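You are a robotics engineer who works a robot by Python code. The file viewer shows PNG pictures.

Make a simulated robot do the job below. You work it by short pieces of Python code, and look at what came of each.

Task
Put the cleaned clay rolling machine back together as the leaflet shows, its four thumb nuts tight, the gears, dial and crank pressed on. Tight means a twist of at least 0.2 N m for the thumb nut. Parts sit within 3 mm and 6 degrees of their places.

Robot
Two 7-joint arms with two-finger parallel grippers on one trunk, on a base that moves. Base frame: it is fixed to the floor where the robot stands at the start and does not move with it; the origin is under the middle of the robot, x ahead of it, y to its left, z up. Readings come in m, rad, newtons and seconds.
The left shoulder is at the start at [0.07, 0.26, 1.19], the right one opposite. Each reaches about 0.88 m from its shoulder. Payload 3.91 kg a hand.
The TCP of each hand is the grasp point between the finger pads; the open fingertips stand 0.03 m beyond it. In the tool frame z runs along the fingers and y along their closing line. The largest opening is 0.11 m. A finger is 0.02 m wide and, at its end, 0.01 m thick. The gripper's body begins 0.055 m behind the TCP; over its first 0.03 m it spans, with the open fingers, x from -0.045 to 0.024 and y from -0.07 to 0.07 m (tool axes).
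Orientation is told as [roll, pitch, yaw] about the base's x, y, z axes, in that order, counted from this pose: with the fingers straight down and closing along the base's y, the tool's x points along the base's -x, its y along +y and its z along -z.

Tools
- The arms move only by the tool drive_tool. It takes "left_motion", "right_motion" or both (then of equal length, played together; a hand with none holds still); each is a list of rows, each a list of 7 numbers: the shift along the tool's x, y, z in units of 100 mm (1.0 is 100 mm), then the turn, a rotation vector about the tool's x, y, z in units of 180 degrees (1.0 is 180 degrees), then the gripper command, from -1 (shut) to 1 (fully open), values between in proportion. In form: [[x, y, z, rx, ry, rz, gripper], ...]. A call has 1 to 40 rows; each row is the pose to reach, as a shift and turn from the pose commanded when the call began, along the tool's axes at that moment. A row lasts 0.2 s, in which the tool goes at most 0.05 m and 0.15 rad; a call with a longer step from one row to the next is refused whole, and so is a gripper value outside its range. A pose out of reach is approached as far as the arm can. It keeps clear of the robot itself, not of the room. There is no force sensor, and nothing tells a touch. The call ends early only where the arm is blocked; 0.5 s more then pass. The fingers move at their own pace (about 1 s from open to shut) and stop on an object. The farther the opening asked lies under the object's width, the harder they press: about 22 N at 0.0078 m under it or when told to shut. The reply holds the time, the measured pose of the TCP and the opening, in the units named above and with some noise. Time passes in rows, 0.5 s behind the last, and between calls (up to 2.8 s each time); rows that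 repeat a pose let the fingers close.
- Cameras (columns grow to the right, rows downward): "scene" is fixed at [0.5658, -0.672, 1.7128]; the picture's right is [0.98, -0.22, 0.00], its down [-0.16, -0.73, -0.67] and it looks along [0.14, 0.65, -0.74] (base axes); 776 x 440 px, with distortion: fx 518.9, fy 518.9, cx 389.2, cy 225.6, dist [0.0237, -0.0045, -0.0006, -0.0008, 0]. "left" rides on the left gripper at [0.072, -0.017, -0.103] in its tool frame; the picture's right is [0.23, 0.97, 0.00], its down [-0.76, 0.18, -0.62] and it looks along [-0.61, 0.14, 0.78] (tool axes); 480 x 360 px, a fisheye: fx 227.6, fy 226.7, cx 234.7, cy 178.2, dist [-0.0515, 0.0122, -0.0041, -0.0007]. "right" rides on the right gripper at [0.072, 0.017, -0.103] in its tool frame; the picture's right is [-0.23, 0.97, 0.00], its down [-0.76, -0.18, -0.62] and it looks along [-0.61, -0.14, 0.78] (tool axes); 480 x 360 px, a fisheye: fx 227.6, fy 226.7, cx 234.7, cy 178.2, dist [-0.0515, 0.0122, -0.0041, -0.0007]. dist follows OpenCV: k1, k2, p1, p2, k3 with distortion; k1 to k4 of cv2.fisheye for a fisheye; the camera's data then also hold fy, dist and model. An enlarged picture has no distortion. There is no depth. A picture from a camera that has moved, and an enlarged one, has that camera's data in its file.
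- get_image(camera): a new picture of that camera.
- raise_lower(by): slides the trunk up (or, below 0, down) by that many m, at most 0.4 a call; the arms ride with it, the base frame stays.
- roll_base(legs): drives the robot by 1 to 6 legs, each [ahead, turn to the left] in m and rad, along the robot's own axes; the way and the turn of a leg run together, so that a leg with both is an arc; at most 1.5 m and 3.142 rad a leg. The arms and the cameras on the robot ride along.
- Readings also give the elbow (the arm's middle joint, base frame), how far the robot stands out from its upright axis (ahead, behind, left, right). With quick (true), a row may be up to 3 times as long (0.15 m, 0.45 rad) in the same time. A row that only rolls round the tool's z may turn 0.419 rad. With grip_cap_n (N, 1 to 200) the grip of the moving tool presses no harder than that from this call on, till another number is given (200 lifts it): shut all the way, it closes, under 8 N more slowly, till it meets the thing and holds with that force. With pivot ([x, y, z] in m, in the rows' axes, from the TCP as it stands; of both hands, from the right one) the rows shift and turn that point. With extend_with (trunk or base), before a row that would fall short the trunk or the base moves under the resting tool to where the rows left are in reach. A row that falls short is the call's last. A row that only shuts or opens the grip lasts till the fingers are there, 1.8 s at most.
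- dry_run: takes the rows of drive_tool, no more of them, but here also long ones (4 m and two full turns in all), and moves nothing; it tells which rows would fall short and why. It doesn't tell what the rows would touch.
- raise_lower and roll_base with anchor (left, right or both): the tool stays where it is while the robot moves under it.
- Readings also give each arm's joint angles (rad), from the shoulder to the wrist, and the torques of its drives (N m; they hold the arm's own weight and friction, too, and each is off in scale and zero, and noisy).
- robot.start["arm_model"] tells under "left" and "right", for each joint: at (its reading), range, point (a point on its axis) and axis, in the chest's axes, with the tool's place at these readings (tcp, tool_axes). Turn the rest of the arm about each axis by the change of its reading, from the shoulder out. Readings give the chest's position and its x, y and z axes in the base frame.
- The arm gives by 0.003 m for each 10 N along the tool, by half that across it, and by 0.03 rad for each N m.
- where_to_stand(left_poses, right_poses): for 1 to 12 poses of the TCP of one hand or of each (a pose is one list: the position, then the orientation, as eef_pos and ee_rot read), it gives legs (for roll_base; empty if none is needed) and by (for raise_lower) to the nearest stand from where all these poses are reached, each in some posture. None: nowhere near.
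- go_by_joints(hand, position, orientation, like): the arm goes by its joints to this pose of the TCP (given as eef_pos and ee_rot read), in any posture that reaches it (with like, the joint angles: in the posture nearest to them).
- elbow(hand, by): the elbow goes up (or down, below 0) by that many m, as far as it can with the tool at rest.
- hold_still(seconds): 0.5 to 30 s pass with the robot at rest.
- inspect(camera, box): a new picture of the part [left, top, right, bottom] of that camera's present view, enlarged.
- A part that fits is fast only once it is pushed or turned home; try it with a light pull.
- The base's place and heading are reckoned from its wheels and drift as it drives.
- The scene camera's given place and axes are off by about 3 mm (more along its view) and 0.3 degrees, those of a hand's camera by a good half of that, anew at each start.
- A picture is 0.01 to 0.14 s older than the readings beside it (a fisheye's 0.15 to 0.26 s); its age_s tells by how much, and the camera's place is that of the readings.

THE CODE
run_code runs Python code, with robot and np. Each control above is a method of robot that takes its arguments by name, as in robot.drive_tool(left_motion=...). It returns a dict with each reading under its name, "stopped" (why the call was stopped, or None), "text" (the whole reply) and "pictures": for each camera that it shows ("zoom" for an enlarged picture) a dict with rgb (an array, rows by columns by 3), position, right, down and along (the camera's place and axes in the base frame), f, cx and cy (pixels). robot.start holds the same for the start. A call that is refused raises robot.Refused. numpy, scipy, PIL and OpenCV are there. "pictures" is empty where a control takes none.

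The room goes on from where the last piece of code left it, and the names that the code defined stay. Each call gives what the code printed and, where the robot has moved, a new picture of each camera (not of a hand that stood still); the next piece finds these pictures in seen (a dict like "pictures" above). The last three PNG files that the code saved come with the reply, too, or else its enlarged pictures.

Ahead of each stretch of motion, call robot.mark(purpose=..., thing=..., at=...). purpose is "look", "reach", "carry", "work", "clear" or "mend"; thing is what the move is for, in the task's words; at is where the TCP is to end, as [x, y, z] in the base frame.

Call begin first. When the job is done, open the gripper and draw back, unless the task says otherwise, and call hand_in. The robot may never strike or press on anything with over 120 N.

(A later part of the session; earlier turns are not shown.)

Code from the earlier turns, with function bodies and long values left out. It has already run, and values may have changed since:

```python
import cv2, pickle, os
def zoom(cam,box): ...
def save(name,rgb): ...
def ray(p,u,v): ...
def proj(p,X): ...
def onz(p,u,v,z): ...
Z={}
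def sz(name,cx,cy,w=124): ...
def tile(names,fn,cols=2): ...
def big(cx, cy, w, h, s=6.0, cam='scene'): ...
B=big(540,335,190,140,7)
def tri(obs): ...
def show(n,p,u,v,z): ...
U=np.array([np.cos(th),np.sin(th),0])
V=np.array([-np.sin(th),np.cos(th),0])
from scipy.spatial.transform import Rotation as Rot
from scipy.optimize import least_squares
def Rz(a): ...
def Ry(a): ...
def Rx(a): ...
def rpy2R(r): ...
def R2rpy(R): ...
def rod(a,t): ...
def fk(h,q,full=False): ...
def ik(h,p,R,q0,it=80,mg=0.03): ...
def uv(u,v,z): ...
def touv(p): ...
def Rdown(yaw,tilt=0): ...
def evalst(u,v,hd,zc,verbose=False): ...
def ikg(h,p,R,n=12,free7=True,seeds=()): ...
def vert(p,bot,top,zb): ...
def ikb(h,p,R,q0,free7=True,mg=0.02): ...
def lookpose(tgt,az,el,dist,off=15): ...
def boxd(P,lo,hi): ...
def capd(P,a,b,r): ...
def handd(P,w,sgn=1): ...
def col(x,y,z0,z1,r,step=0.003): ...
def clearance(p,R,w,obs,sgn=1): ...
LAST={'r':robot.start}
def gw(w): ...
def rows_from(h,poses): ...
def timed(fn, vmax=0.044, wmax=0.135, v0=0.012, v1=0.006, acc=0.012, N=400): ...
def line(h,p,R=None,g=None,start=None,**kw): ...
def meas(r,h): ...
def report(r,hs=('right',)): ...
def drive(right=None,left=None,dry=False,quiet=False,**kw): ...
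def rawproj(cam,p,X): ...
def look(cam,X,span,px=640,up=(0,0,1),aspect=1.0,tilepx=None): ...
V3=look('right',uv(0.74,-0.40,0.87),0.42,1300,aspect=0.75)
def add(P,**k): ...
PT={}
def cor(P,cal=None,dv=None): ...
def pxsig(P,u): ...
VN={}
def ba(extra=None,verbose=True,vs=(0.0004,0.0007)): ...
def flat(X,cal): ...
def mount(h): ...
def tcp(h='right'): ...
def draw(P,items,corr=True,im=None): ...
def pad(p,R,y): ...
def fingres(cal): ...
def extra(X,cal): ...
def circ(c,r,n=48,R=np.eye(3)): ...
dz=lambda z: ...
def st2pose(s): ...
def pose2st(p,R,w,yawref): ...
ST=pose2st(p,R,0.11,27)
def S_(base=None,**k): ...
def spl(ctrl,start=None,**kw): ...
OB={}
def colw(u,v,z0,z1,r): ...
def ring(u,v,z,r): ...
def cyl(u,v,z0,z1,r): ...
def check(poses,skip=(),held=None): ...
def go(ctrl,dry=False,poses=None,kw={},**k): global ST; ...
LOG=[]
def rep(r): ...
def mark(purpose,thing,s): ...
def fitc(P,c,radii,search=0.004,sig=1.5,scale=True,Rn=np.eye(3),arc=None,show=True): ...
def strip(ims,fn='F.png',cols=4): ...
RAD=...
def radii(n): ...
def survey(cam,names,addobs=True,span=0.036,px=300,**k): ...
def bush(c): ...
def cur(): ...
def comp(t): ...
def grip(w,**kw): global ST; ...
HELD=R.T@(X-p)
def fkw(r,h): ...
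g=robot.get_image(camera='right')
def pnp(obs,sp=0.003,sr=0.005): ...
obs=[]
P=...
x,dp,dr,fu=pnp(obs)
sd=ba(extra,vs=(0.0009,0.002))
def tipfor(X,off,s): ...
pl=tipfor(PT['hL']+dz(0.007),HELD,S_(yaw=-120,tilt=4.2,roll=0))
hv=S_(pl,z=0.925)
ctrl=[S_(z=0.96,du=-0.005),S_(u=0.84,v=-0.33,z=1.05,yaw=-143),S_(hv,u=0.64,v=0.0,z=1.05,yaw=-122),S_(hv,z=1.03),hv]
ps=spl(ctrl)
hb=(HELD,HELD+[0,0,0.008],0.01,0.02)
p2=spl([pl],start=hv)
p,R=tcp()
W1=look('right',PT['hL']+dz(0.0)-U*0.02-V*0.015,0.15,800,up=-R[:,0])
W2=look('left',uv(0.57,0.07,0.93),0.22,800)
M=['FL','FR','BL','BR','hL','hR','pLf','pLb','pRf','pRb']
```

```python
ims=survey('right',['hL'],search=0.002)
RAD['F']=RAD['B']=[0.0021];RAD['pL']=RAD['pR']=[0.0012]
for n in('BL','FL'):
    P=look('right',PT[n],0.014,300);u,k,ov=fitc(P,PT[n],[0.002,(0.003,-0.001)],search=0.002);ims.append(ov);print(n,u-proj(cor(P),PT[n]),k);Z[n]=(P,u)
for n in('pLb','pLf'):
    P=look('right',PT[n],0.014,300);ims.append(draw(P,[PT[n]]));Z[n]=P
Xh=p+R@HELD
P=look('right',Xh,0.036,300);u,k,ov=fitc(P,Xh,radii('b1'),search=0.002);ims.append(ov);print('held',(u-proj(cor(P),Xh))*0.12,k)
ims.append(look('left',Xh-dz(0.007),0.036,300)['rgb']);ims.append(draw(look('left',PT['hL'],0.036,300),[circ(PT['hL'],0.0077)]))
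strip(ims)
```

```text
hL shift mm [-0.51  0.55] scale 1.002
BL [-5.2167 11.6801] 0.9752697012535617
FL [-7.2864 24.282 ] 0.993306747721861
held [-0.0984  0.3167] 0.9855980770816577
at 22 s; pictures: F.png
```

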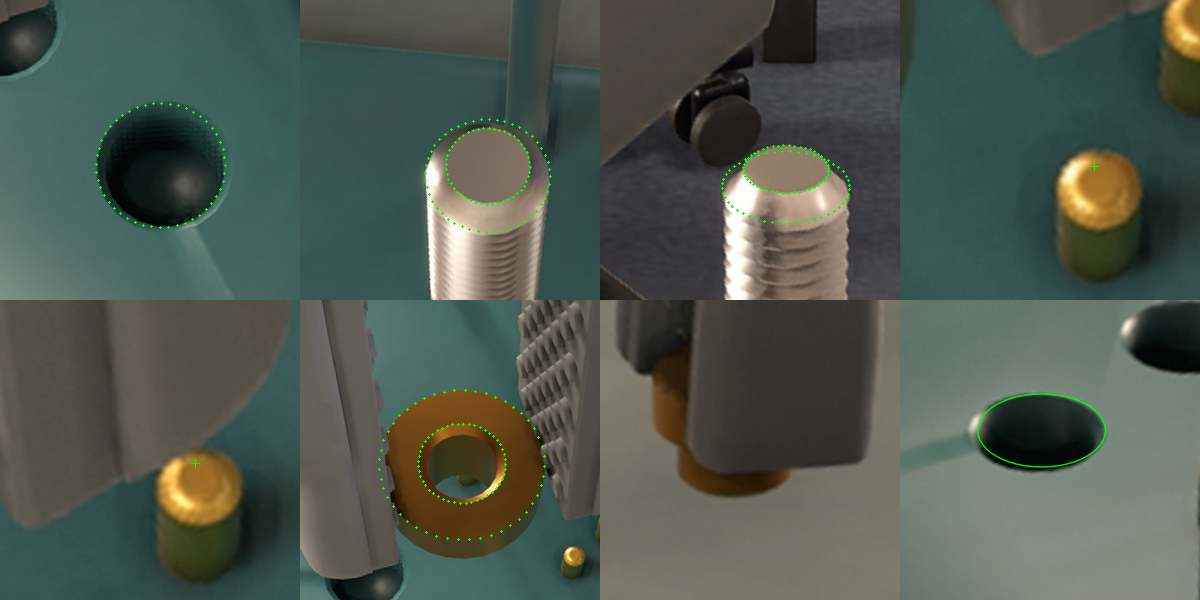

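```python
for n in('BL','FL'): add(Z[n][0],**{n:(*Z[n][1],0.7)})
add(Z['pLb'],pLb=(200,180));add(Z['pLf'],pLf=(201,180))
def shape(X,cal):
    o=[]
    for a,b_ in(('FL','FR'),('BL','BR'),('pl1','pl4'),('pl2','pl3')): o.append((np.linalg.norm(X[a]-X[b_])-0.108)/0.0002)
    for a,b_ in(('FL','BL'),('FR','BR'),('pl1','pl2'),('pl4','pl3')): o.append((np.linalg.norm(X[a]-X[b_])-0.074)/0.0002)
    return np.array(o)
def extra(X,cal): return np.r_[flat(X,cal),fingres(cal),shape(X,cal)]
sd=ba(extra,vs=(0.0009,0.002));print({k:np.round(v*1000,1) for k,v in VN.items()})
for n in M: print(n,touv(PT[n]),np.round(sd[n]*1000,1))
def truetcp(dv,h='right'):
    c=robot.get_image(camera=h)['pictures'][h];Mx=np.c_[c['right'],c['down'],c['along']];p,R=tcp(h)
    Rw=Rot.from_rotvec(Mx@dv[3:]).as_matrix();return c['position']+Mx@dv[:3]+Rw@(p-c['position']),Rw@R
pt,Rt=truetcp(VN[('right',22.0)]);print(pose2st(pt,Rt,0,ST[3]),ST,pose2st(*meas(LAST['r'],'right'),0,ST[3]))
```

```text
scene [-4.9  1.8  3.7  3.   5.6  1.1] +- [1.8 1.9 1.6 1.5 1.6 1.2]
left [-0.4 -0.6 -4.   0.6  0.6 -0.2] +- [1.2 1.4 1.1 1.7 1.9 2.1]
right [ 1.   1.3  0.2 -0.4  2.8  1.5] +- [0.3 0.7 1.1 1.5 1.5 1.3]
drift [ 0.2585  1.9554 -2.5676] cost 30.425043335278378 285
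{('left', 0): array([ 0. , -0.4,  0.5,  0.6,  0.6,  0.6]), ('left', 9.6): array([-0.1,  0.3, -0.9, -0.4, -0.5, -0.7]), ('right', 9.6): array([-0.4,  0.2,  0.8,  0.3,  0.8, -1.4]), ('right', 15.5): array([ 1. ,  0.2, -0.2,  0.5, -0.2,  0.4]), ('right', 22.0): array([-0.5,  0.2, -0.8, -1.2,  0.3, -0.3])}
FL [0.5342 0.1222 0.9899] [0.7 0.7 1.2]
FR [0.5343 0.0142 0.9899] [0.6 0.7 1.2]
BL [0.6082 0.1223 0.9898] [0.7 0.7 1.2]
BR [0.6085 0.0145 0.9898] [0.6 0.7 1.2]
hL [0.5964 0.0821 0.8392] [0.7 0.7 1.2]
hR [0.5963 0.0547 0.839 ] [0.7 0.7 1.3]
pLf [0.5584 0.0823 0.8469] [0.7 0.7 1.2]
pLb [0.5683 0.0823 0.8469] [0.7 0.7 1.2]
pRf [0.5585 0.0541 0.8469] [0.7 0.7 1.2]
pRb [0.5684 0.0542 0.8469] [0.7 0.7 1.2]
[   0.5975    0.0808    0.9251 -120.0628    4.2534   -0.0032    0.    ] [   0.5963    0.0819    0.925  -120.        4.2       0.        0.    ] [   0.5994    0.0798    0.9241 -120.1011    4.4118   -0.0573    0.    ]
at 22 s; pictures: none, as the robot has not moved
```

```python
ERR=pose2st(pt,Rt,ST[6],ST[3])-ST
def heldfit(off,rads,span=0.036,px=400,search=0.002,Rn=None,**k):
    p,R=tcp();X=p+R@off;P=look('right',X,span,px);u,kk,ov=fitc(P,X,rads,search=search,**k)
    Q=cor(P);d=R.T@ray(Q,*u);c=R.T@(Q['position']-p);o=c+d*(off[2]-c[2])/d[2]
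    print('held',np.round(o*1000,2),'was',np.round(off*1000,2),'scale',round(kk,3));return o,ov
HELD,ov=heldfit(HELD,radii('b1'))
hv=tipfor(PT['hL']+dz(0.017),HELD,S_(yaw=-120,tilt=4.2,roll=0))
r=go([hv-ERR*[1,1,1,0,0,0,0]])
p,R=tcp();Xh=p+R@HELD
W1=look('right',PT['hL']-U*0.012,0.075,700,up=-R[:,0]);W2=look('left',PT['hL']+dz(0.008),0.05,700)
def bush(c): return [circ(c,.01),circ(c-dz(.007),.01),circ(c-dz(.014),.006)]
strip([draw(W1,[PT[n] for n in M]+[circ(PT['hL'],.008),circ(PT['hR'],.008)]),draw(W2,[(circ(PT['hL'],.008),(255,0,0))]+bush(Xh))])
```

```text
held [ 0.66  0.05 25.35] was [ 0.37 -0.11 25.35] scale 0.992
t 23.2 tip [0.5967 0.0814 0.8508] ang [-120.13    4.24   -0.03] w 0.019 | err [ 1.6 -1.6 -0.6] [-0.13  0.04 -0.03] | read-cam [ 1.2  0.  -1. ] chest 1.1911
   q [1.772, -0.066, -2.047, 1.662, -1.035, 0.087, -0.414] tq [20.78, 1.46, 6.05, -2.66, 0.31, -0.11, -0.08] elb [ 0.662 -0.136  1.251]
at 23 s; pictures: scene, right, F.png
```

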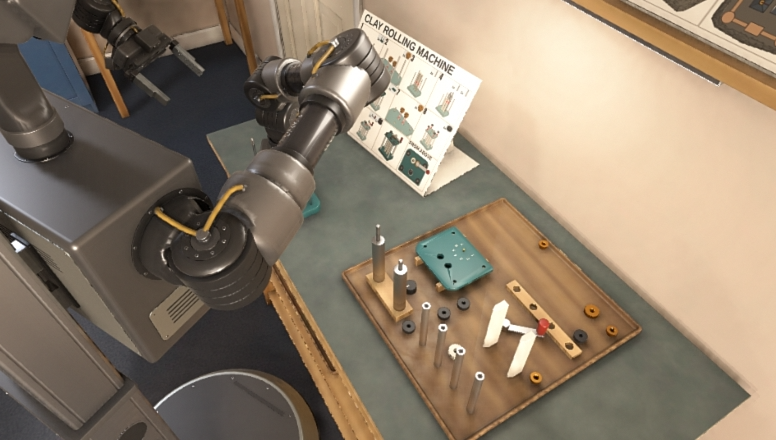

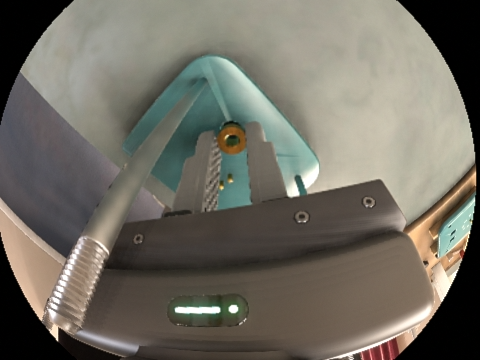

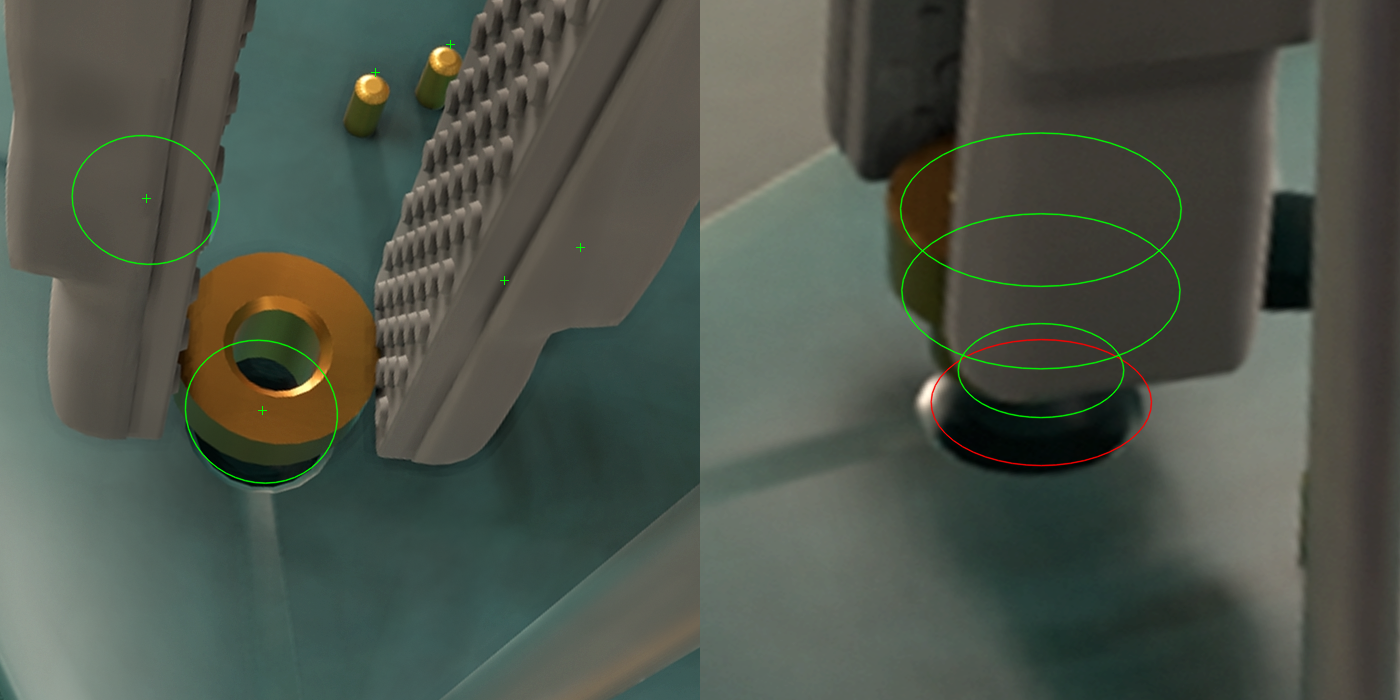

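```python
r=go([S_(d=[0.0001,0.0005,-0.0102])],v0=0.004,v1=0.002,acc=0.002)
p,R=tcp();Xh=p+R@HELD
W1=look('right',PT['hL']-U*0.012,0.075,500,up=-R[:,0]);W2=look('left',PT['hL']+dz(0.008),0.05,500)
heldfit(HELD,radii('b1'))
strip([draw(W1,[PT[n] for n in M]+bush(PT['hL']+dz(.007))[:1]),draw(W2,bush(PT['hL']+dz(.007))[:2])])
```

```text
t 24.1 tip [0.5958 0.0837 0.8404] ang [-120.11    4.23    0.11] w 0.019 | err [ 0.6  0.3 -0.9] [-0.11  0.03  0.11] | read-cam [ 0.8 -1.8  0.2] chest 1.1911
   q [1.751, -0.072, -2.058, 1.649, -1.028, 0.075, -0.419] tq [20.09, 1.71, 6.0, -1.91, 0.38, -0.04, -0.01] elb [ 0.662 -0.131  1.246]
held [ 0.66  0.05 25.35] was [ 0.66  0.05 25.35] scale 0.992
at 24 s; pictures: scene, right, F.png
```

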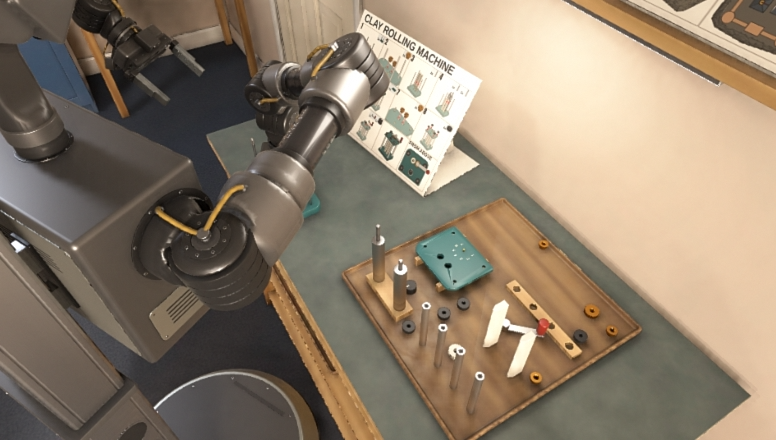

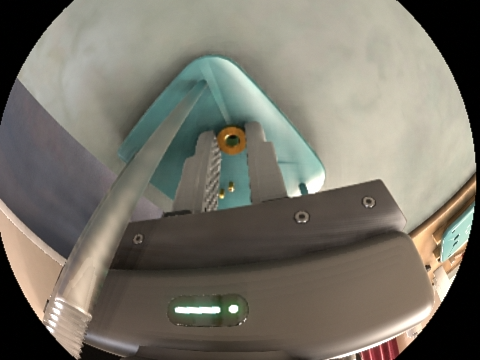

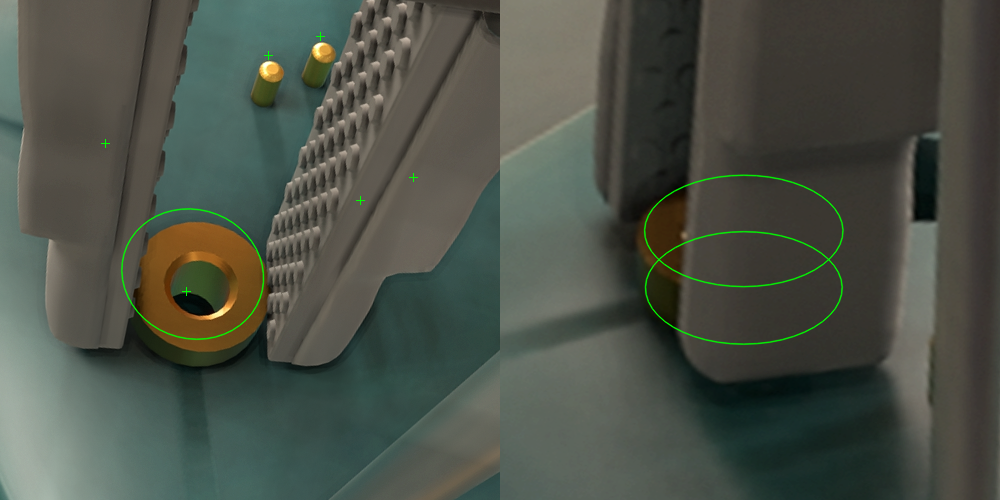

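```python
_look=look
def hand(): return st2pose(ST+EZ)[:2]
EZ=np.zeros(7)
def look(cam,X,span,px=400,**k):
    if cam!='right': return _look(cam,X,span,px,**k)
    p,R=tcp();ph,Rh=hand();Rd=Rh@R.T
    P=_look(cam,p+Rd.T@(np.array(X)-ph),span,px,**k)
    for D_ in (P,P['raw']):
        D_['position']=ph+Rd@(D_['position']-p)
        for kk in('right','down','along'): D_[kk]=Rd@D_[kk]
    return P
def heldfit(off,rads,span=0.036,px=400,search=0.002,Rn=None,**k):
    p,R=hand();X=p+R@off;P=look('right',X,span,px);u,kk,ov=fitc(P,X,rads,search=search,**k)
    Q=cor(P);d=R.T@ray(Q,*u);c=R.T@(Q['position']-p);o=c+d*(off[2]-c[2])/d[2]
    print('held',np.round(o*1000,2),'was',np.round(off*1000,2),'scale',round(kk,3));return o,ov
def find(X,rads,span=0.04,px=400,search=0.004,cam='right',**k):
    P=look(cam,X,span,px);u,kk,ov=fitc(P,X,rads,search=search,**k);Y=onz(cor(P),*u,X[2])
    print('found',touv(Y),'shift',np.round(touv(Y-X)*1000,1),'scale',round(kk,3));return Y,ov
PT['b3']=onz(cor(B),635,783,PT['b1'][2]);print(touv(PT['b3']))
for pt_ in [(416,246),(447,280),(375,317),(337,318),(606,459),(639,494),(565,537),(526,540)]: print(touv(onz(cor(B),*pt_,0.953)))
def tri2(*o): X,e=tri([(cor(P),u,v) for P,u,v in o]);print(touv(X),e);return X
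tri2((B,447,280),(V3,961,54-0)) ;tri2((B,416,246),(V3,792,146));tri2((B,447,280),(V3,819,131));tri2((B,639,494),(V3,961,54))
rel=S_(w=0.027)
for n,yaw,tilt in(('b2',-270,4),('b2',-240,4),('b3',-90,5)):
    b=touv(PT[n]);gb=S_(p=[b[0],b[1],b[2]-0.006],yaw=yaw,tilt=tilt,roll=0,w=0.036);hv=S_(gb,dz=0.02)
    ctrl=[S_(rel,z=1.04),S_(rel,u=0.65,v=0,z=1.05,dyaw=(yaw+120)*.1),S_(hv,du=-0.05,dv=0.08,z=1.05,dyaw=-(yaw+120)*.1),S_(hv,z=0.96),gb]
    ps=spl(ctrl,start=rel);print(n,yaw);check(ps,skip=[n]);drive(right=ps,dry=True)
```

```text
[ 0.7698 -0.5833  0.8406]
[ 0.7616 -0.4762  0.953 ]
[ 0.7618 -0.488   0.953 ]
[ 0.7397 -0.4874  0.953 ]
[ 0.7315 -0.4828  0.953 ]
[ 0.7619 -0.5466  0.953 ]
[ 0.7623 -0.5577  0.953 ]
[ 0.7397 -0.5576  0.953 ]
[ 0.7313 -0.5535  0.953 ]
[ 0.7315 -0.5075  0.992 ] [6.94 6.94]
[ 0.7611 -0.4766  0.9535] [0.19 0.19]
[ 0.7609 -0.4885  0.9539] [0.32 0.32]
[ 0.7611 -0.5582  0.9537] [0.73 0.73]
b2 -270
clear {'FL': (11.6, 'body'), 'BL': (9.4, 'flange'), 'BR': (15.8, 'body'), 'nut4': (22.5, 'tip')}
dry 30 right hand would fall short: row 27, 28, 29 (row 27: joint 3 at its end (1 is at the shoulder); short by 0.011 m and 0.017 rad; another posture of the arm reaches the last pose; with extend_with the robot looks for a place from which the rows are in reach)
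b2 -240
clear {'FL': (11.6, 'body'), 'BL': (9.4, 'flange'), 'BR': (15.8, 'body'), 'gearB': (20.7, 'tip'), 'nut4': (29.1, 'tip')}
dry 27 every row is in reach
b3 -90
clear {'FL': (11.6, 'body'), 'BL': (9.4, 'flange'), 'BR': (15.8, 'body'), 'sc2': (6.8, 'tip')}
dry 26 right hand would fall short: row 17, 18, 19, 20, 21, 22, 23, 24, 25, 26 (row 17: joint 3, 5 at its end (1 is at the shoulder); short by 0.016 m and 0.017 rad; another posture of the arm reaches the last pose; with extend_with the robot looks for a place from which the rows are in reach)
at 24 s; pictures: scene
```

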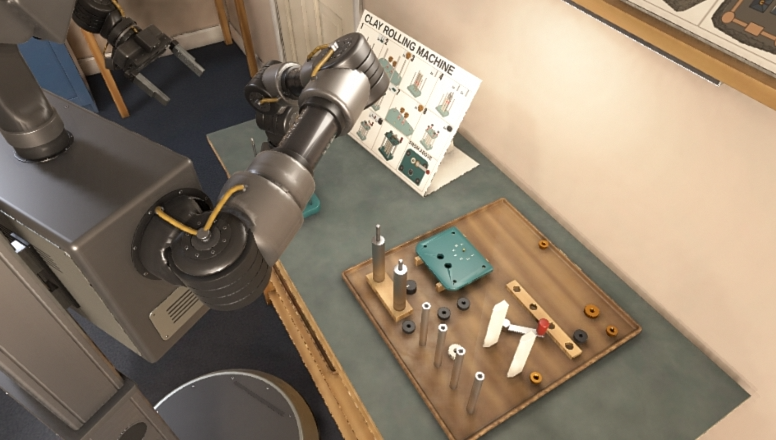

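```python
W=look('scene',uv(0.975,-0.595,0.83),0.12,700)
def uvl(*p): return np.array([uv(*a) for a in p])
it=[uvl((0.9,v,0.835),(1.02,v,0.835)) for v in(-0.6,-0.61,-0.62)]+[uvl((u,-0.54,0.835),(u,-0.63,0.835)) for u in(1.0,1.01,1.02)]
im2=draw(V3,it)[0:300,450:850]
strip([draw(W,it),cv2.resize(im2,None,fx=2,fy=2,interpolation=cv2.INTER_CUBIC)])
```

```text
at 24 s; pictures: F.png
```

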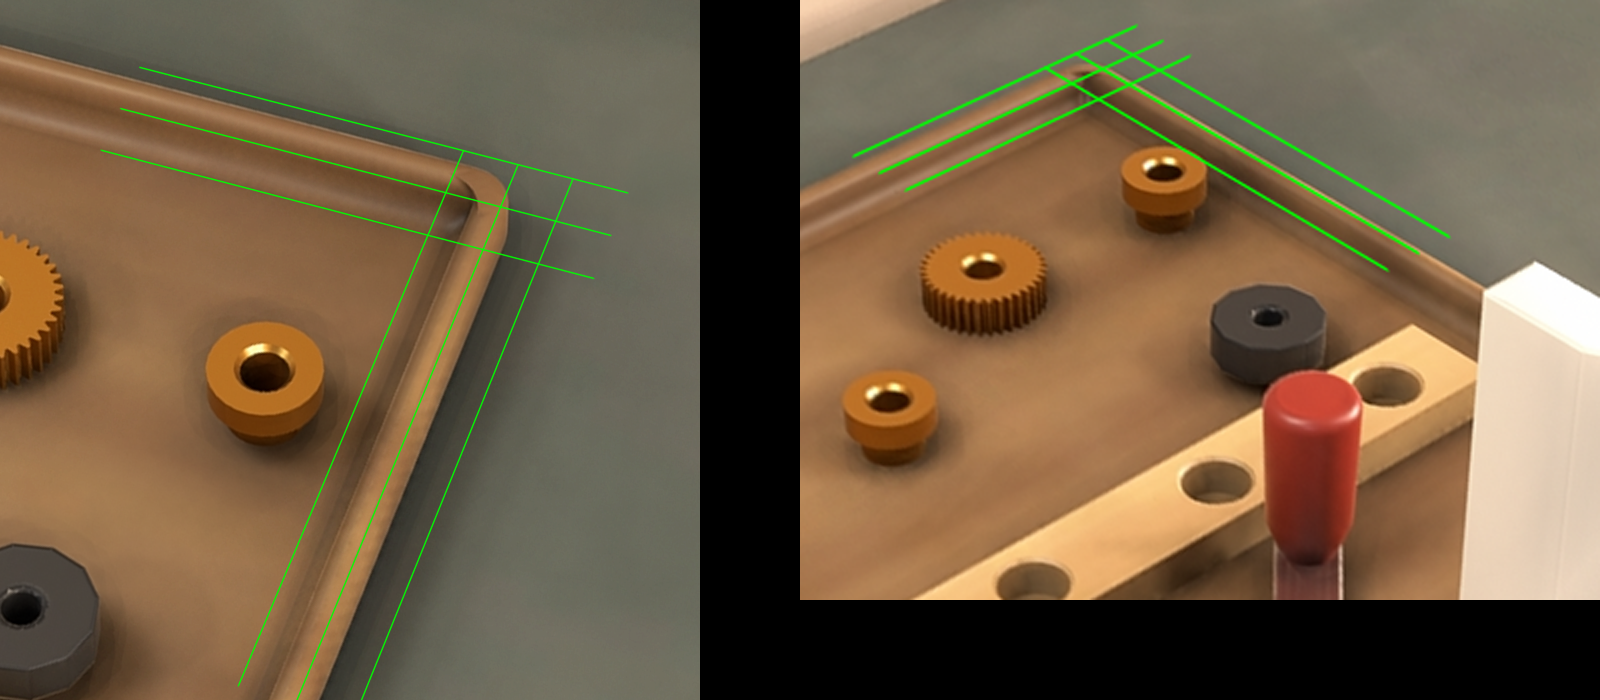

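```python
_spl=spl
def spl(ctrl,start=None,**kw):
    ps=_spl(ctrl,start,**kw);g0=gw((ST if start is None else start)[6]);gT=ps[-1][2];out=[];g=g0;q=0.004/0.055
    for p,R,gi in ps:
        if abs(gi-gT)<q: g=gT
        elif abs(gi-g)>=q: g=gi
        out.append((p,R,g))
    return out
b=touv(PT['b2']);gb=S_(p=[b[0],b[1],b[2]-0.005],yaw=-240,tilt=4,roll=0,w=0.032);hv=S_(gb,dz=0.014)
mark('clear','first lower bush',S_(z=1.0))
grip(0.027)
ctrl=[S_(z=1.04),S_(u=0.65,v=0,z=1.05,dyaw=-12),S_(hv,du=-0.05,dv=0.08,z=1.05,dyaw=12),S_(hv,z=0.96),hv]
ps=spl(ctrl);check(ps)
mark('reach','second lower bush',gb)
r=go(ctrl)
Y,ov=find(PT['b2'],radii('b2'))
LREF={}
W2=look('left',PT['hL']+dz(0.004),0.06,400);W3=look('scene',PT['hL']+dz(0.004),0.06,400)
strip([ov,draw(W2,bush(PT['hL']+dz(.007))[:2]),draw(W3,bush(PT['hL']+dz(.007))[:2])])
```

```text
t 24.7 tip [0.5959 0.0832 0.8386] ang [-120.07    4.25   -0.01] w 0.027 | err [ 0.7 -0.2 -2.6] [-0.07  0.05 -0.01] | read-cam [-0.1 -1.5  0.7] chest 1.1911
   q [1.749, -0.073, -2.059, 1.648, -1.028, 0.073, -0.419] tq [21.11, 1.18, 6.18, -2.57, 0.28, -0.05, -0.08] elb [ 0.661 -0.134  1.245]
clear {'FL': (11.6, 'body'), 'BL': (9.4, 'flange'), 'BR': (15.8, 'body'), 'gearB': (24.4, 'tip'), 'b2': (9.2, 'tip')}
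t 31.1 tip [ 0.9599 -0.5842  0.8481] ang [-239.83    3.84   -0.1 ] w 0.0322 | err [ 0.6 -0.4 -1.5] [ 0.17 -0.16 -0.1 ] | read-cam [ 0.8 -0.9 -0.6] chest 1.191
   q [1.597, 0.869, -2.449, 0.442, -1.107, 0.698, -0.284] tq [18.54, -0.61, 0.92, -5.84, 0.21, 0.03, -0.03] elb [ 0.714 -0.477  1.172]
found [ 0.9598 -0.5832  0.8406] shift [0.5 0.6 0. ] scale 0.993
at 31 s; pictures: scene, right, F.png
```

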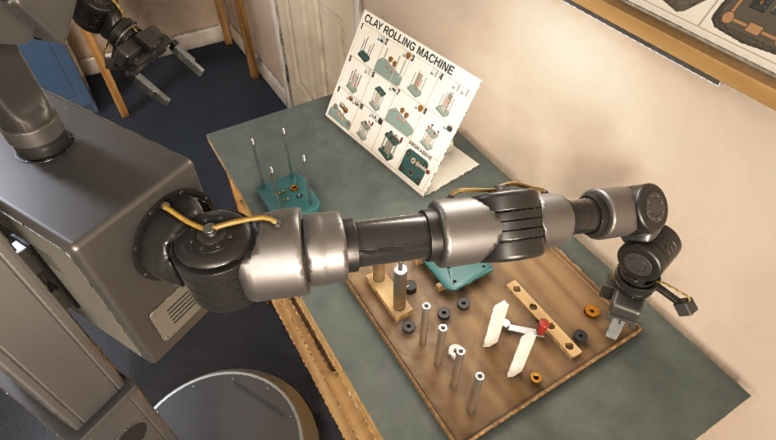

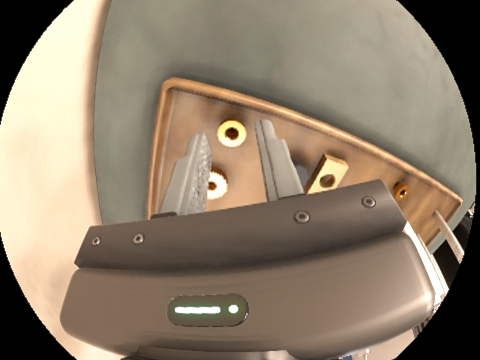

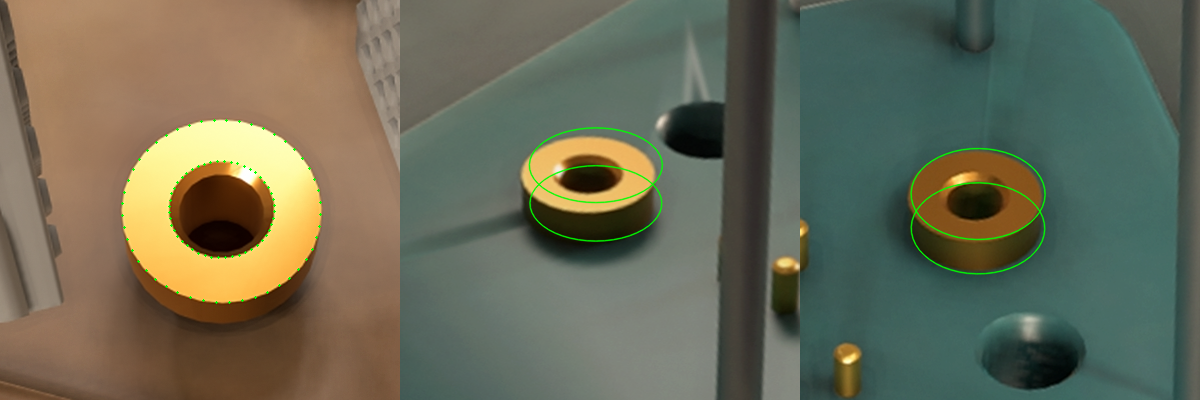

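```python
y=touv(Y);gb=S_(p=[y[0],y[1],y[2]-0.005])
go([gb]);r=grip(0)
p,R=hand();HELD,ov=heldfit(R.T@(Y-p),radii('b2'),search=0.003)
OB.pop('b2');OB['bL']=cyl(*touv(PT['hL'])[:2],0.84,0.846,0.01)
OB['pins']=np.array([list(PT[n]-dz(z))+[0.002] for n in('pLf','pLb','pRf','pRb') for z in(0.002,0.005)])
hv=tipfor(PT['hR']+dz(0.019),HELD,S_(yaw=-279,tilt=4,roll=0));pl=S_(hv,dz=-0.012)
ctrl=[S_(z=0.95,du=-0.008,dv=0.003),S_(u=0.86,v=-0.38,z=1.05,yaw=-250),S_(hv,u=0.64,v=-0.02,z=1.05,yaw=-277),S_(hv,z=1.03),S_(hv,z=0.93),hv]
ps=spl(ctrl);hb=(HELD,HELD+[0,0,0.002],0.01,0.02)
p2=spl([pl],start=hv);check(ps+p2,held=hb);drive(right=ps+p2,dry=True)
for yaw in(-285,-282,-279,-276,-273): 
    s=S_(pl,yaw=yaw);print(yaw,[ (n,np.round(clearance(*st2pose(s)[:2],0.027,OB[n])[0]*1000,1),clearance(*st2pose(s)[:2],0.027,OB[n])[1]) for n in('FL','FR','BL','BR','bL','pins')])
strip([ov])
```

```text
t 31.8 tip [ 0.9604 -0.5836  0.8343] ang [-239.91    3.81   -0.17] w 0.0322 | err [ 0.6 -0.4 -1.3] [ 0.09 -0.19 -0.17] | read-cam [-0.4  0.9 -0.4] chest 1.191
   q [1.555, 0.859, -2.45, 0.421, -1.068, 0.717, -0.26] tq [18.64, 0.19, 0.73, -6.19, 0.21, 0.05, -0.03] elb [ 0.716 -0.472  1.164]
t 32.4 tip [ 0.9604 -0.5838  0.834 ] ang [-239.93    3.82   -0.18] w 0.0185 | err [ 0.6 -0.6 -1.6] [ 0.07 -0.18 -0.18] | read-cam [-0.4  0.9 -0.4] chest 1.191
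   q [1.553, 0.859, -2.45, 0.421, -1.066, 0.719, -0.258] tq [18.89, 0.1, 1.07, -5.88, 0.18, -0.03, -0.07] elb [ 0.716 -0.472  1.164]
held [ 0.89 -0.09 25.01] was [ 0.35 -0.   25.01] scale 0.999
clear {'gearB': (20.9, 'tip'), 'BR': (11.6, 'flange'), 'FR': (14.4, 'cam'), 'BL': (7.7, 'side'), 'FL': (22.6, 'body'), 'bL': (7.5, 'tip'), 'pins': (5.4, 'tip')}
dry 28 every row is in reach
-285 [('FL', np.float64(21.0), 'body'), ('FR', np.float64(6.8), 'cam'), ('BL', np.float64(7.6), 'side'), ('BR', np.float64(11.3), 'flange'), ('bL', np.float64(7.1), 'tip'), ('pins', np.float64(1.2), 'tip')]
-282 [('FL', np.float64(21.5), 'body'), ('FR', np.float64(10.6), 'cam'), ('BL', np.float64(7.8), 'side'), ('BR', np.float64(11.5), 'flange'), ('bL', np.float64(7.9), 'tip'), ('pins', np.float64(1.6), 'tip')]
-279 [('FL', np.float64(22.6), 'body'), ('FR', np.float64(14.4), 'cam'), ('BL', np.float64(7.8), 'side'), ('BR', np.float64(11.7), 'flange'), ('bL', np.float64(8.7), 'tip'), ('pins', np.float64(1.9), 'tip')]
-276 [('FL', np.float64(24.3), 'body'), ('FR', np.float64(18.1), 'cam'), ('BL', np.float64(7.7), 'side'), ('BR', np.float64(11.8), 'flange'), ('bL', np.float64(9.6), 'tip'), ('pins', np.float64(2.1), 'tip')]
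-273 [('FL', np.float64(26.5), 'body'), ('FR', np.float64(21.8), 'cam'), ('BL', np.float64(7.3), 'side'), ('BR', np.float64(12.0), 'flange'), ('bL', np.float64(10.5), 'tip'), ('pins', np.float64(2.3), 'tip')]
at 32 s; pictures: scene, right, F.png
```

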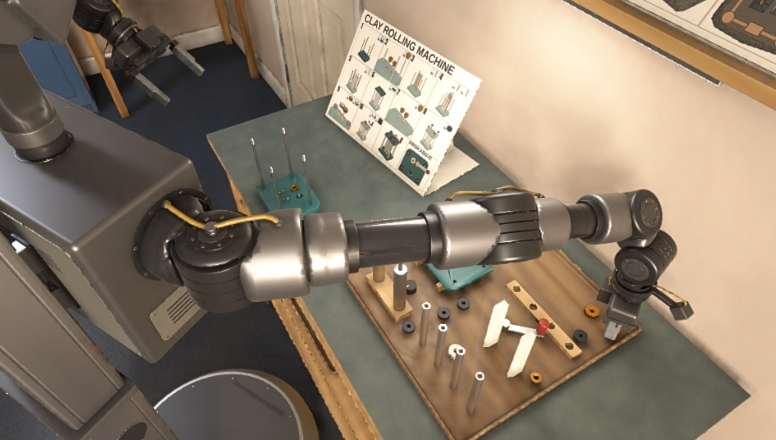

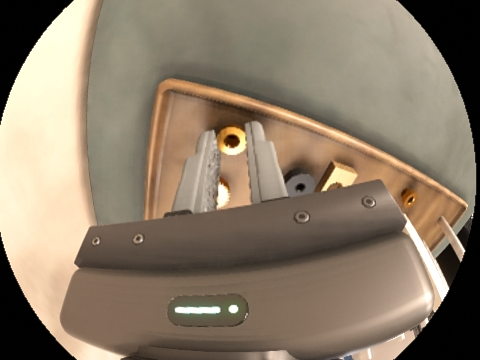

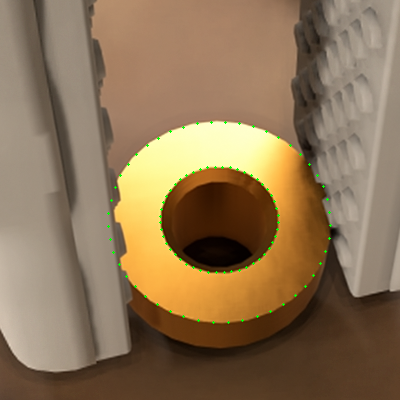

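```python
HELD,ov=heldfit(np.array([0.0013,0,0.0243]),radii('b2'))
ERRM=np.array([0.0012,-0.0015,0.0003,0,0,0,0])
hv=tipfor(PT['hR']+dz(0.019),HELD,S_(yaw=-277,tilt=4,roll=0))-ERRM
ctrl=[S_(z=0.95,du=-0.008,dv=0.003),S_(u=0.86,v=-0.38,z=1.05,yaw=-250),S_(hv,u=0.64,v=-0.02,z=1.05,yaw=-275),S_(hv,z=1.03),S_(hv,z=0.93),hv]
mark('carry','second lower bush',S_(hv,dz=-0.012))
r=go(ctrl)
HELD,ov=heldfit(HELD,radii('b2'))
p,R=hand();Xh=p+R@HELD
Y,ov2=find(PT['hL']+dz(0.0065),radii('b1'))
W1=look('right',PT['hR'],0.05,500);W2=look('left',PT['hR']+dz(0.008)+V*0.008,0.07,700)
strip([ov2,draw(W1,[circ(PT['hR'],.008)]),draw(W2,[(circ(PT['hR'],.008),(255,0,0)),circ(PT['hL']+dz(.0065),.01)]+bush(Xh+uv(*ERRM[:3])))])
```

```text
held [ 1.28  0.   24.3 ] was [ 1.3  0.  24.3] scale 0.991
t 38.2 tip [0.5956 0.0588 0.8502] ang [-277.28    3.94   -0.02] w 0.0185 | err [ 0.3  1.7 -1.7] [-0.28 -0.06 -0.02] | read-cam [ 1.6 -1.  -1.3] chest 1.1898
   q [1.775, -0.089, -2.063, 1.604, -1.107, 0.232, 2.288] tq [21.97, 2.12, 6.3, -2.15, -0.03, 0.16, -0.03] elb [ 0.656 -0.129  1.249]
held [ 1.16  0.03 24.3 ] was [ 1.28  0.   24.3 ] scale 0.992
found [0.5947 0.0824 0.8457] shift [-1.8  0.3  0. ] scale 0.999
at 38 s; pictures: scene, right
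```

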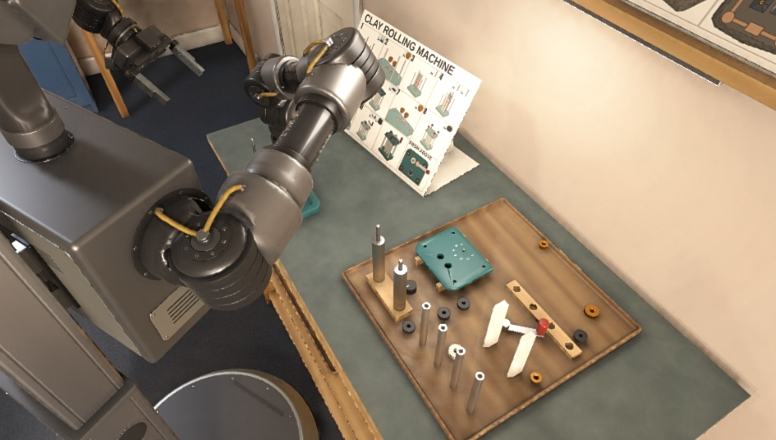

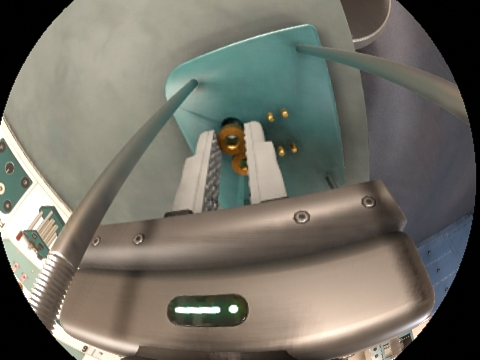

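View /workdir/runs/start0/F.png

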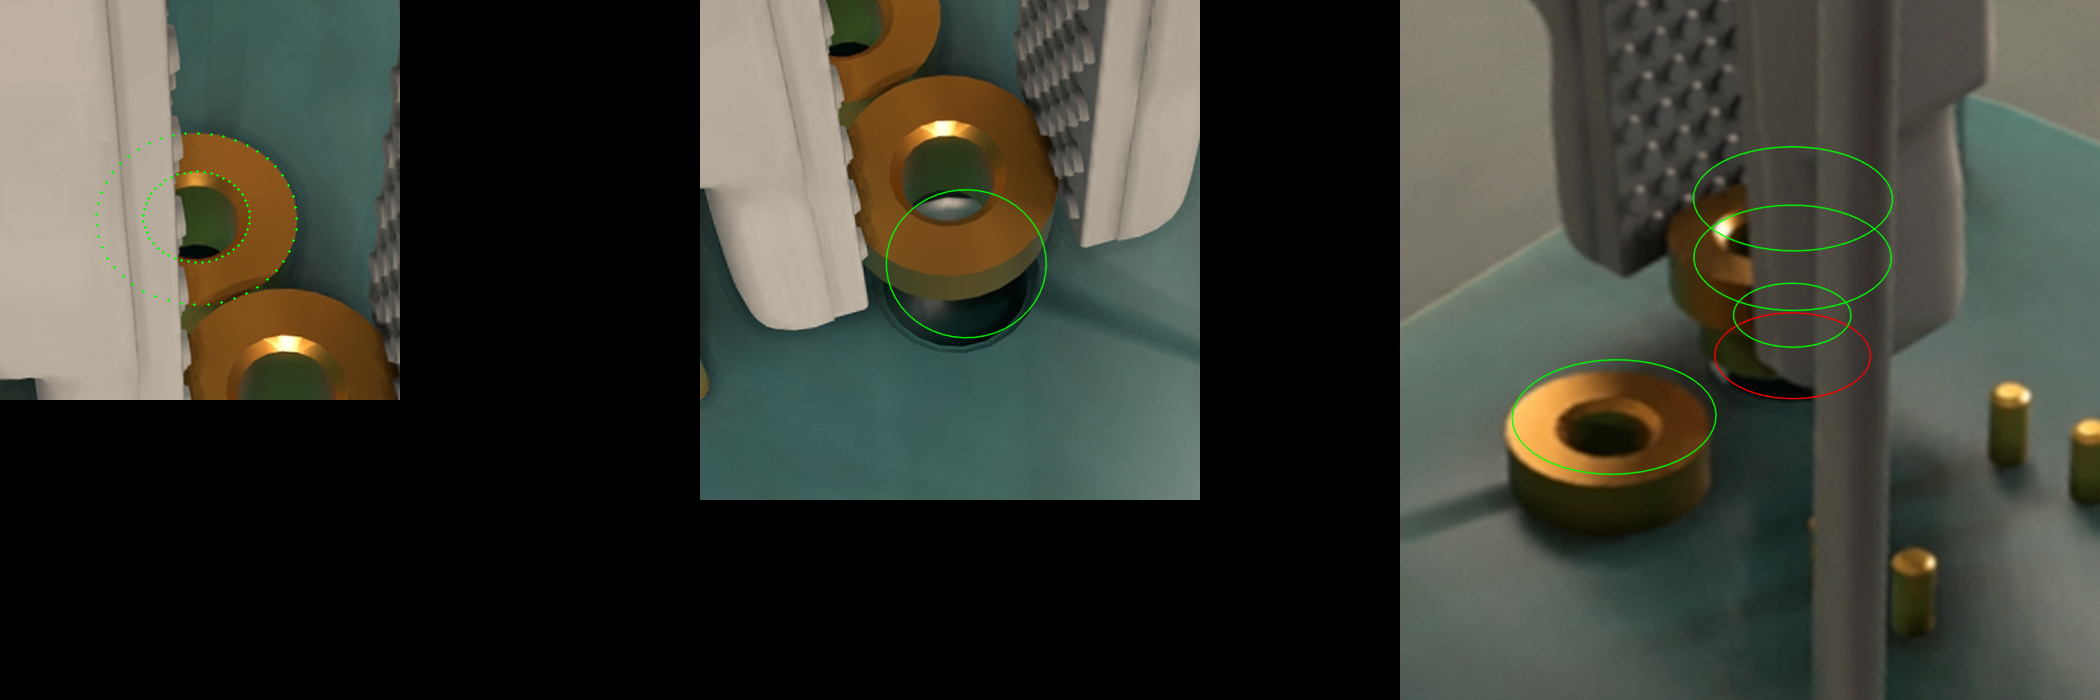

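```python
ims=[];obs=[]
PIN=[0.0011,(0.002,-0.0009)]
for n in('pLf','pLb','pRf','pRb'):
    P=look('right',PT[n],0.016,266);u,k,ov=fitc(P,PT[n],PIN,search=0.003,scale=False);ims.append(ov);obs.append((P,PT[n],u))
P=look('right',PT['hR'],0.03,266);u,k,ov=fitc(P,PT['hR'],[0.008,(0.007,-0.001)],search=0.003,scale=False,arc=(185,355));ims.append(ov);obs.append((P,PT['hR'],u))
for n in('BR','FR'):
    X=PT[n].copy();X[2]=PT['hR'][2];P=look('right',X,0.016,266,up=X-P['position']+dz(1));u,k,ov=fitc(P,X,[0.003],search=0.003,scale=False,arc=(180,359));ims.append(ov);obs.append((P,X,u))
strip(ims,cols=6)
for P,X,u in obs: print(np.round(touv(onz(cor(P),*u,X[2])-X)*1000,1))
x,dp,dr,fu=pnp(obs);p,R=hand();print('dp',touv(dp)*1000,'dr',touv(dr)*1000,np.round(fu,1))
print('held true - cmd',touv(dp+np.cross(dr,Xh-obs[0][0]['position']))*1000,'held cmd - hole',touv(Xh-PT['hR'])*1000)
```

```text
[-2.3  0.1  0. ]
[-2.   0.3  0. ]
[-2.2 -0.2  0. ]
[-2.  -0.2  0. ]
[-1.6 -1.1  0. ]
[-1.2 -0.9  0. ]
[-2.1 -1.1  0. ]
dp [ 1.0423  1.232  -2.328 ] dr [ 0.2618 -4.7336 -2.7881] [ 1.2  0.6 -0.   1.6  0.9  2.6  0.8  2.1 -2.1 -6.7 -0.1  1.2 -1.3 -2.7 -0.2 -0.   0.9 -0.4 -1.  -0. ]
held true - cmd [ 1.8351  1.1988 -2.1972] held cmd - hole [-1.2066  1.6217 18.6916]
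at 38 s; pictures: F.png
```

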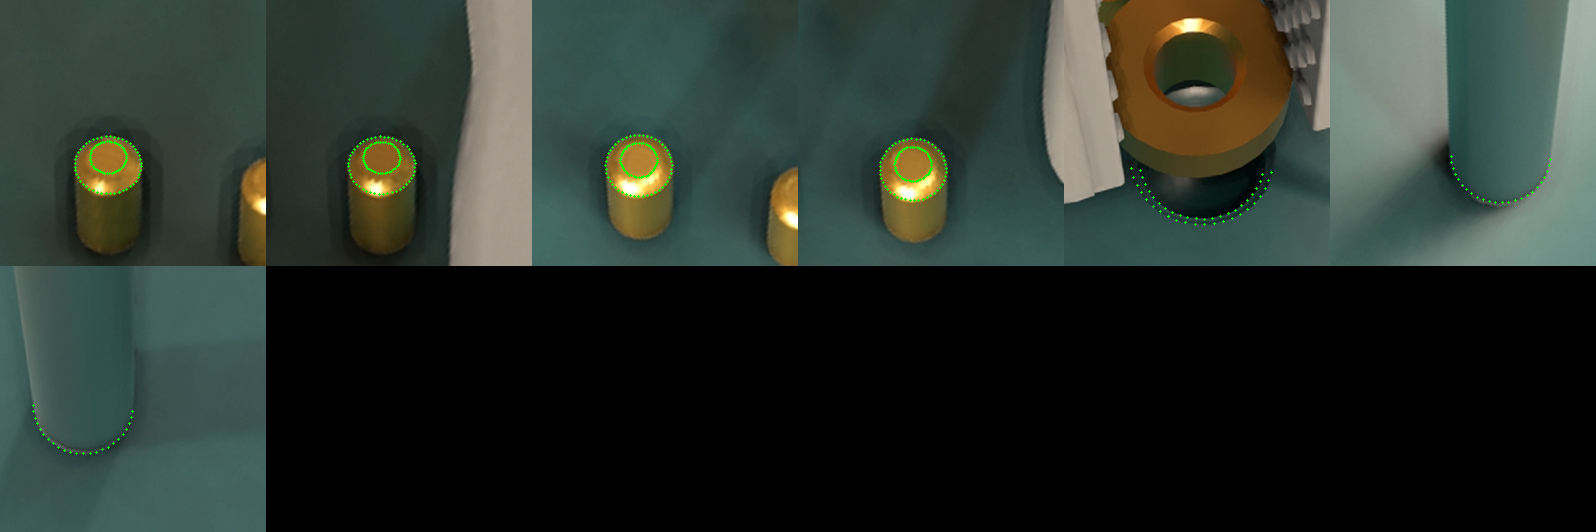

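```python
def locate(feats,show=True,search=0.003,px=200):
    """PnP of the right hand from known features; returns true-minus-command at the fingertips"""
    ims=[];obs=[]
    for X,rads,arc,span in feats:
        c=hand()[0]+hand()[1]@mount('right')[0]
        P=look('right',X,span,px);u,k,ov=fitc(P,X,rads,search=search,scale=False,arc=arc,sig=1.2);ims.append(ov);obs.append((P,X,u))
    x,dp,dr,fu=pnp(obs,sp=0.003,sr=0.004);p,R=hand();tip=p+R[:,2]*0.03
    e=dp+np.cross(dr,tip-obs[0][0]['position'])
    print('true-cmd at tip',np.round(touv(e)*1000,2),'rot',np.round(touv(dr)*1000,1),'res',np.round(np.hypot(fu[:-6:2],fu[1:-6:2]),1))
    Rw=Rot.from_rotvec(dr).as_matrix();c=obs[0][0]['position']
    return c+dp+Rw@(p-c),Rw@R,ims
def fpin(n): return (PT[n],PIN,None,0.014)
def fbase(n): X=PT[n].copy();X[2]=PT['hL'][2];return (X,[0.003],(180,359),0.016)
def ftip(n): return (PT[n],[0.002,(0.003,-0.001)],None,0.014)
r=go([S_(d=[-0.0006,-0.0031,-0.001])],v0=0.004,v1=0.002,acc=0.002)
pt,Rt,ims=locate([fpin(n) for n in('pLf','pLb','pRf','pRb')]+[fbase('BR'),fbase('FR')])
print('held-hole',touv(pt+Rt@HELD-PT['hR'])*1000)
strip(ims,cols=6)
```

```text
t 38.9 tip [0.5963 0.0538 0.8502] ang [-277.29    3.94    0.15] w 0.0185 | err [ 1.7 -0.2 -0.8] [-0.29 -0.06  0.15] | read-cam [ 0.1  0.7 -0.4] chest 1.1898
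   q [1.775, -0.08, -2.061, 1.623, -1.108, 0.223, 2.297] tq [20.85, 2.08, 6.13, -2.33, 0.05, 0.04, -0.04] elb [ 0.656 -0.132  1.251]
true-cmd at tip [ 1.84  2.26 -1.21] rot [-0.8  1.8 -3.1] res [0.9 0.5 1.8 0.9 1.3 1.8]
held-hole [ 0.0364  0.7896 16.4836]
at 39 s; pictures: scene, right, F.png
```

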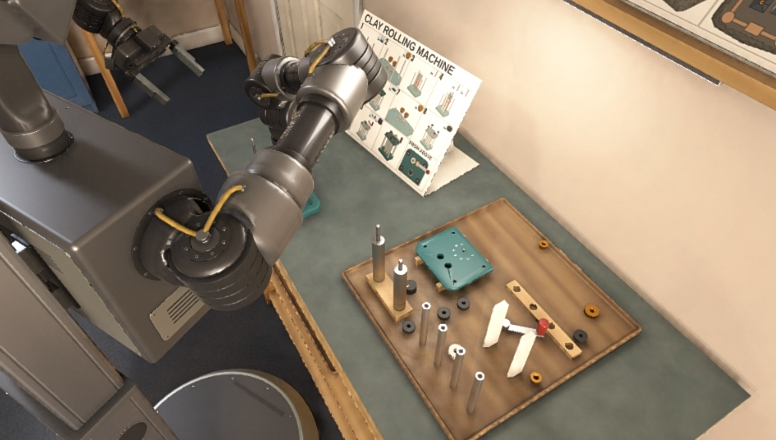

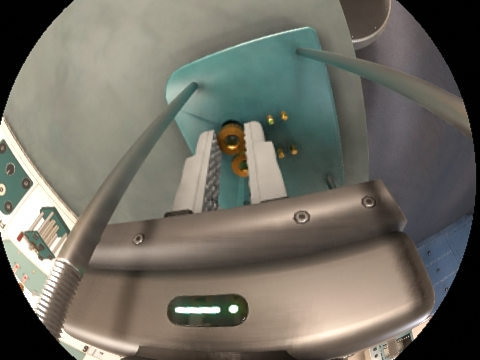

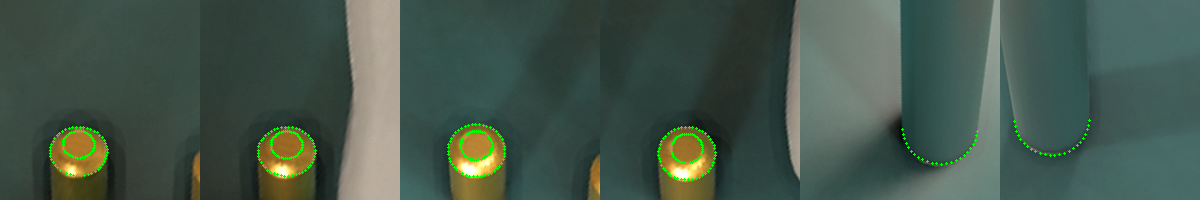

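```python
a=S_(d=[0,-0.001,-0.002])
r=go([a,S_(a,dz=-0.0083)],v0=0.003,v1=0.002,acc=0.002)
pt,Rt,ims=locate([fpin(n) for n in('pLf','pLb','pRf','pRb')]+[fbase('BR'),fbase('FR')])
HELD,ov=heldfit(HELD,radii('b2'))
print('held-hole',touv(pt+Rt@HELD-PT['hR'])*1000)
W2=look('left',PT['hR']+dz(0.008)+V*0.008,0.07,500)
strip([ov,W2['rgb']])
```

```text
t 39.9 tip [0.596  0.0545 0.8398] ang [-277.27    3.87    0.03] w 0.0185 | err [ 1.4  1.5 -0.8] [-0.27 -0.13  0.03] | read-cam [-0.5 -0.1 -2. ] chest 1.1897
   q [1.754, -0.082, -2.07, 1.614, -1.1, 0.206, 2.29] tq [21.27, 1.7, 4.94, -1.83, -0.58, 0.36, -0.06] elb [ 0.659 -0.133  1.244]
true-cmd at tip [1.69 1.59 2.19] rot [ 2.2  1.1 -2.2] res [1.2 0.5 1.8 0.9 1.  1.1]
held [ 1.1   0.02 24.3 ] was [ 1.16  0.03 24.3 ] scale 0.992
held-hole [-0.0983 -0.8421  9.5749]
at 40 s; pictures: scene, right, F.png
```

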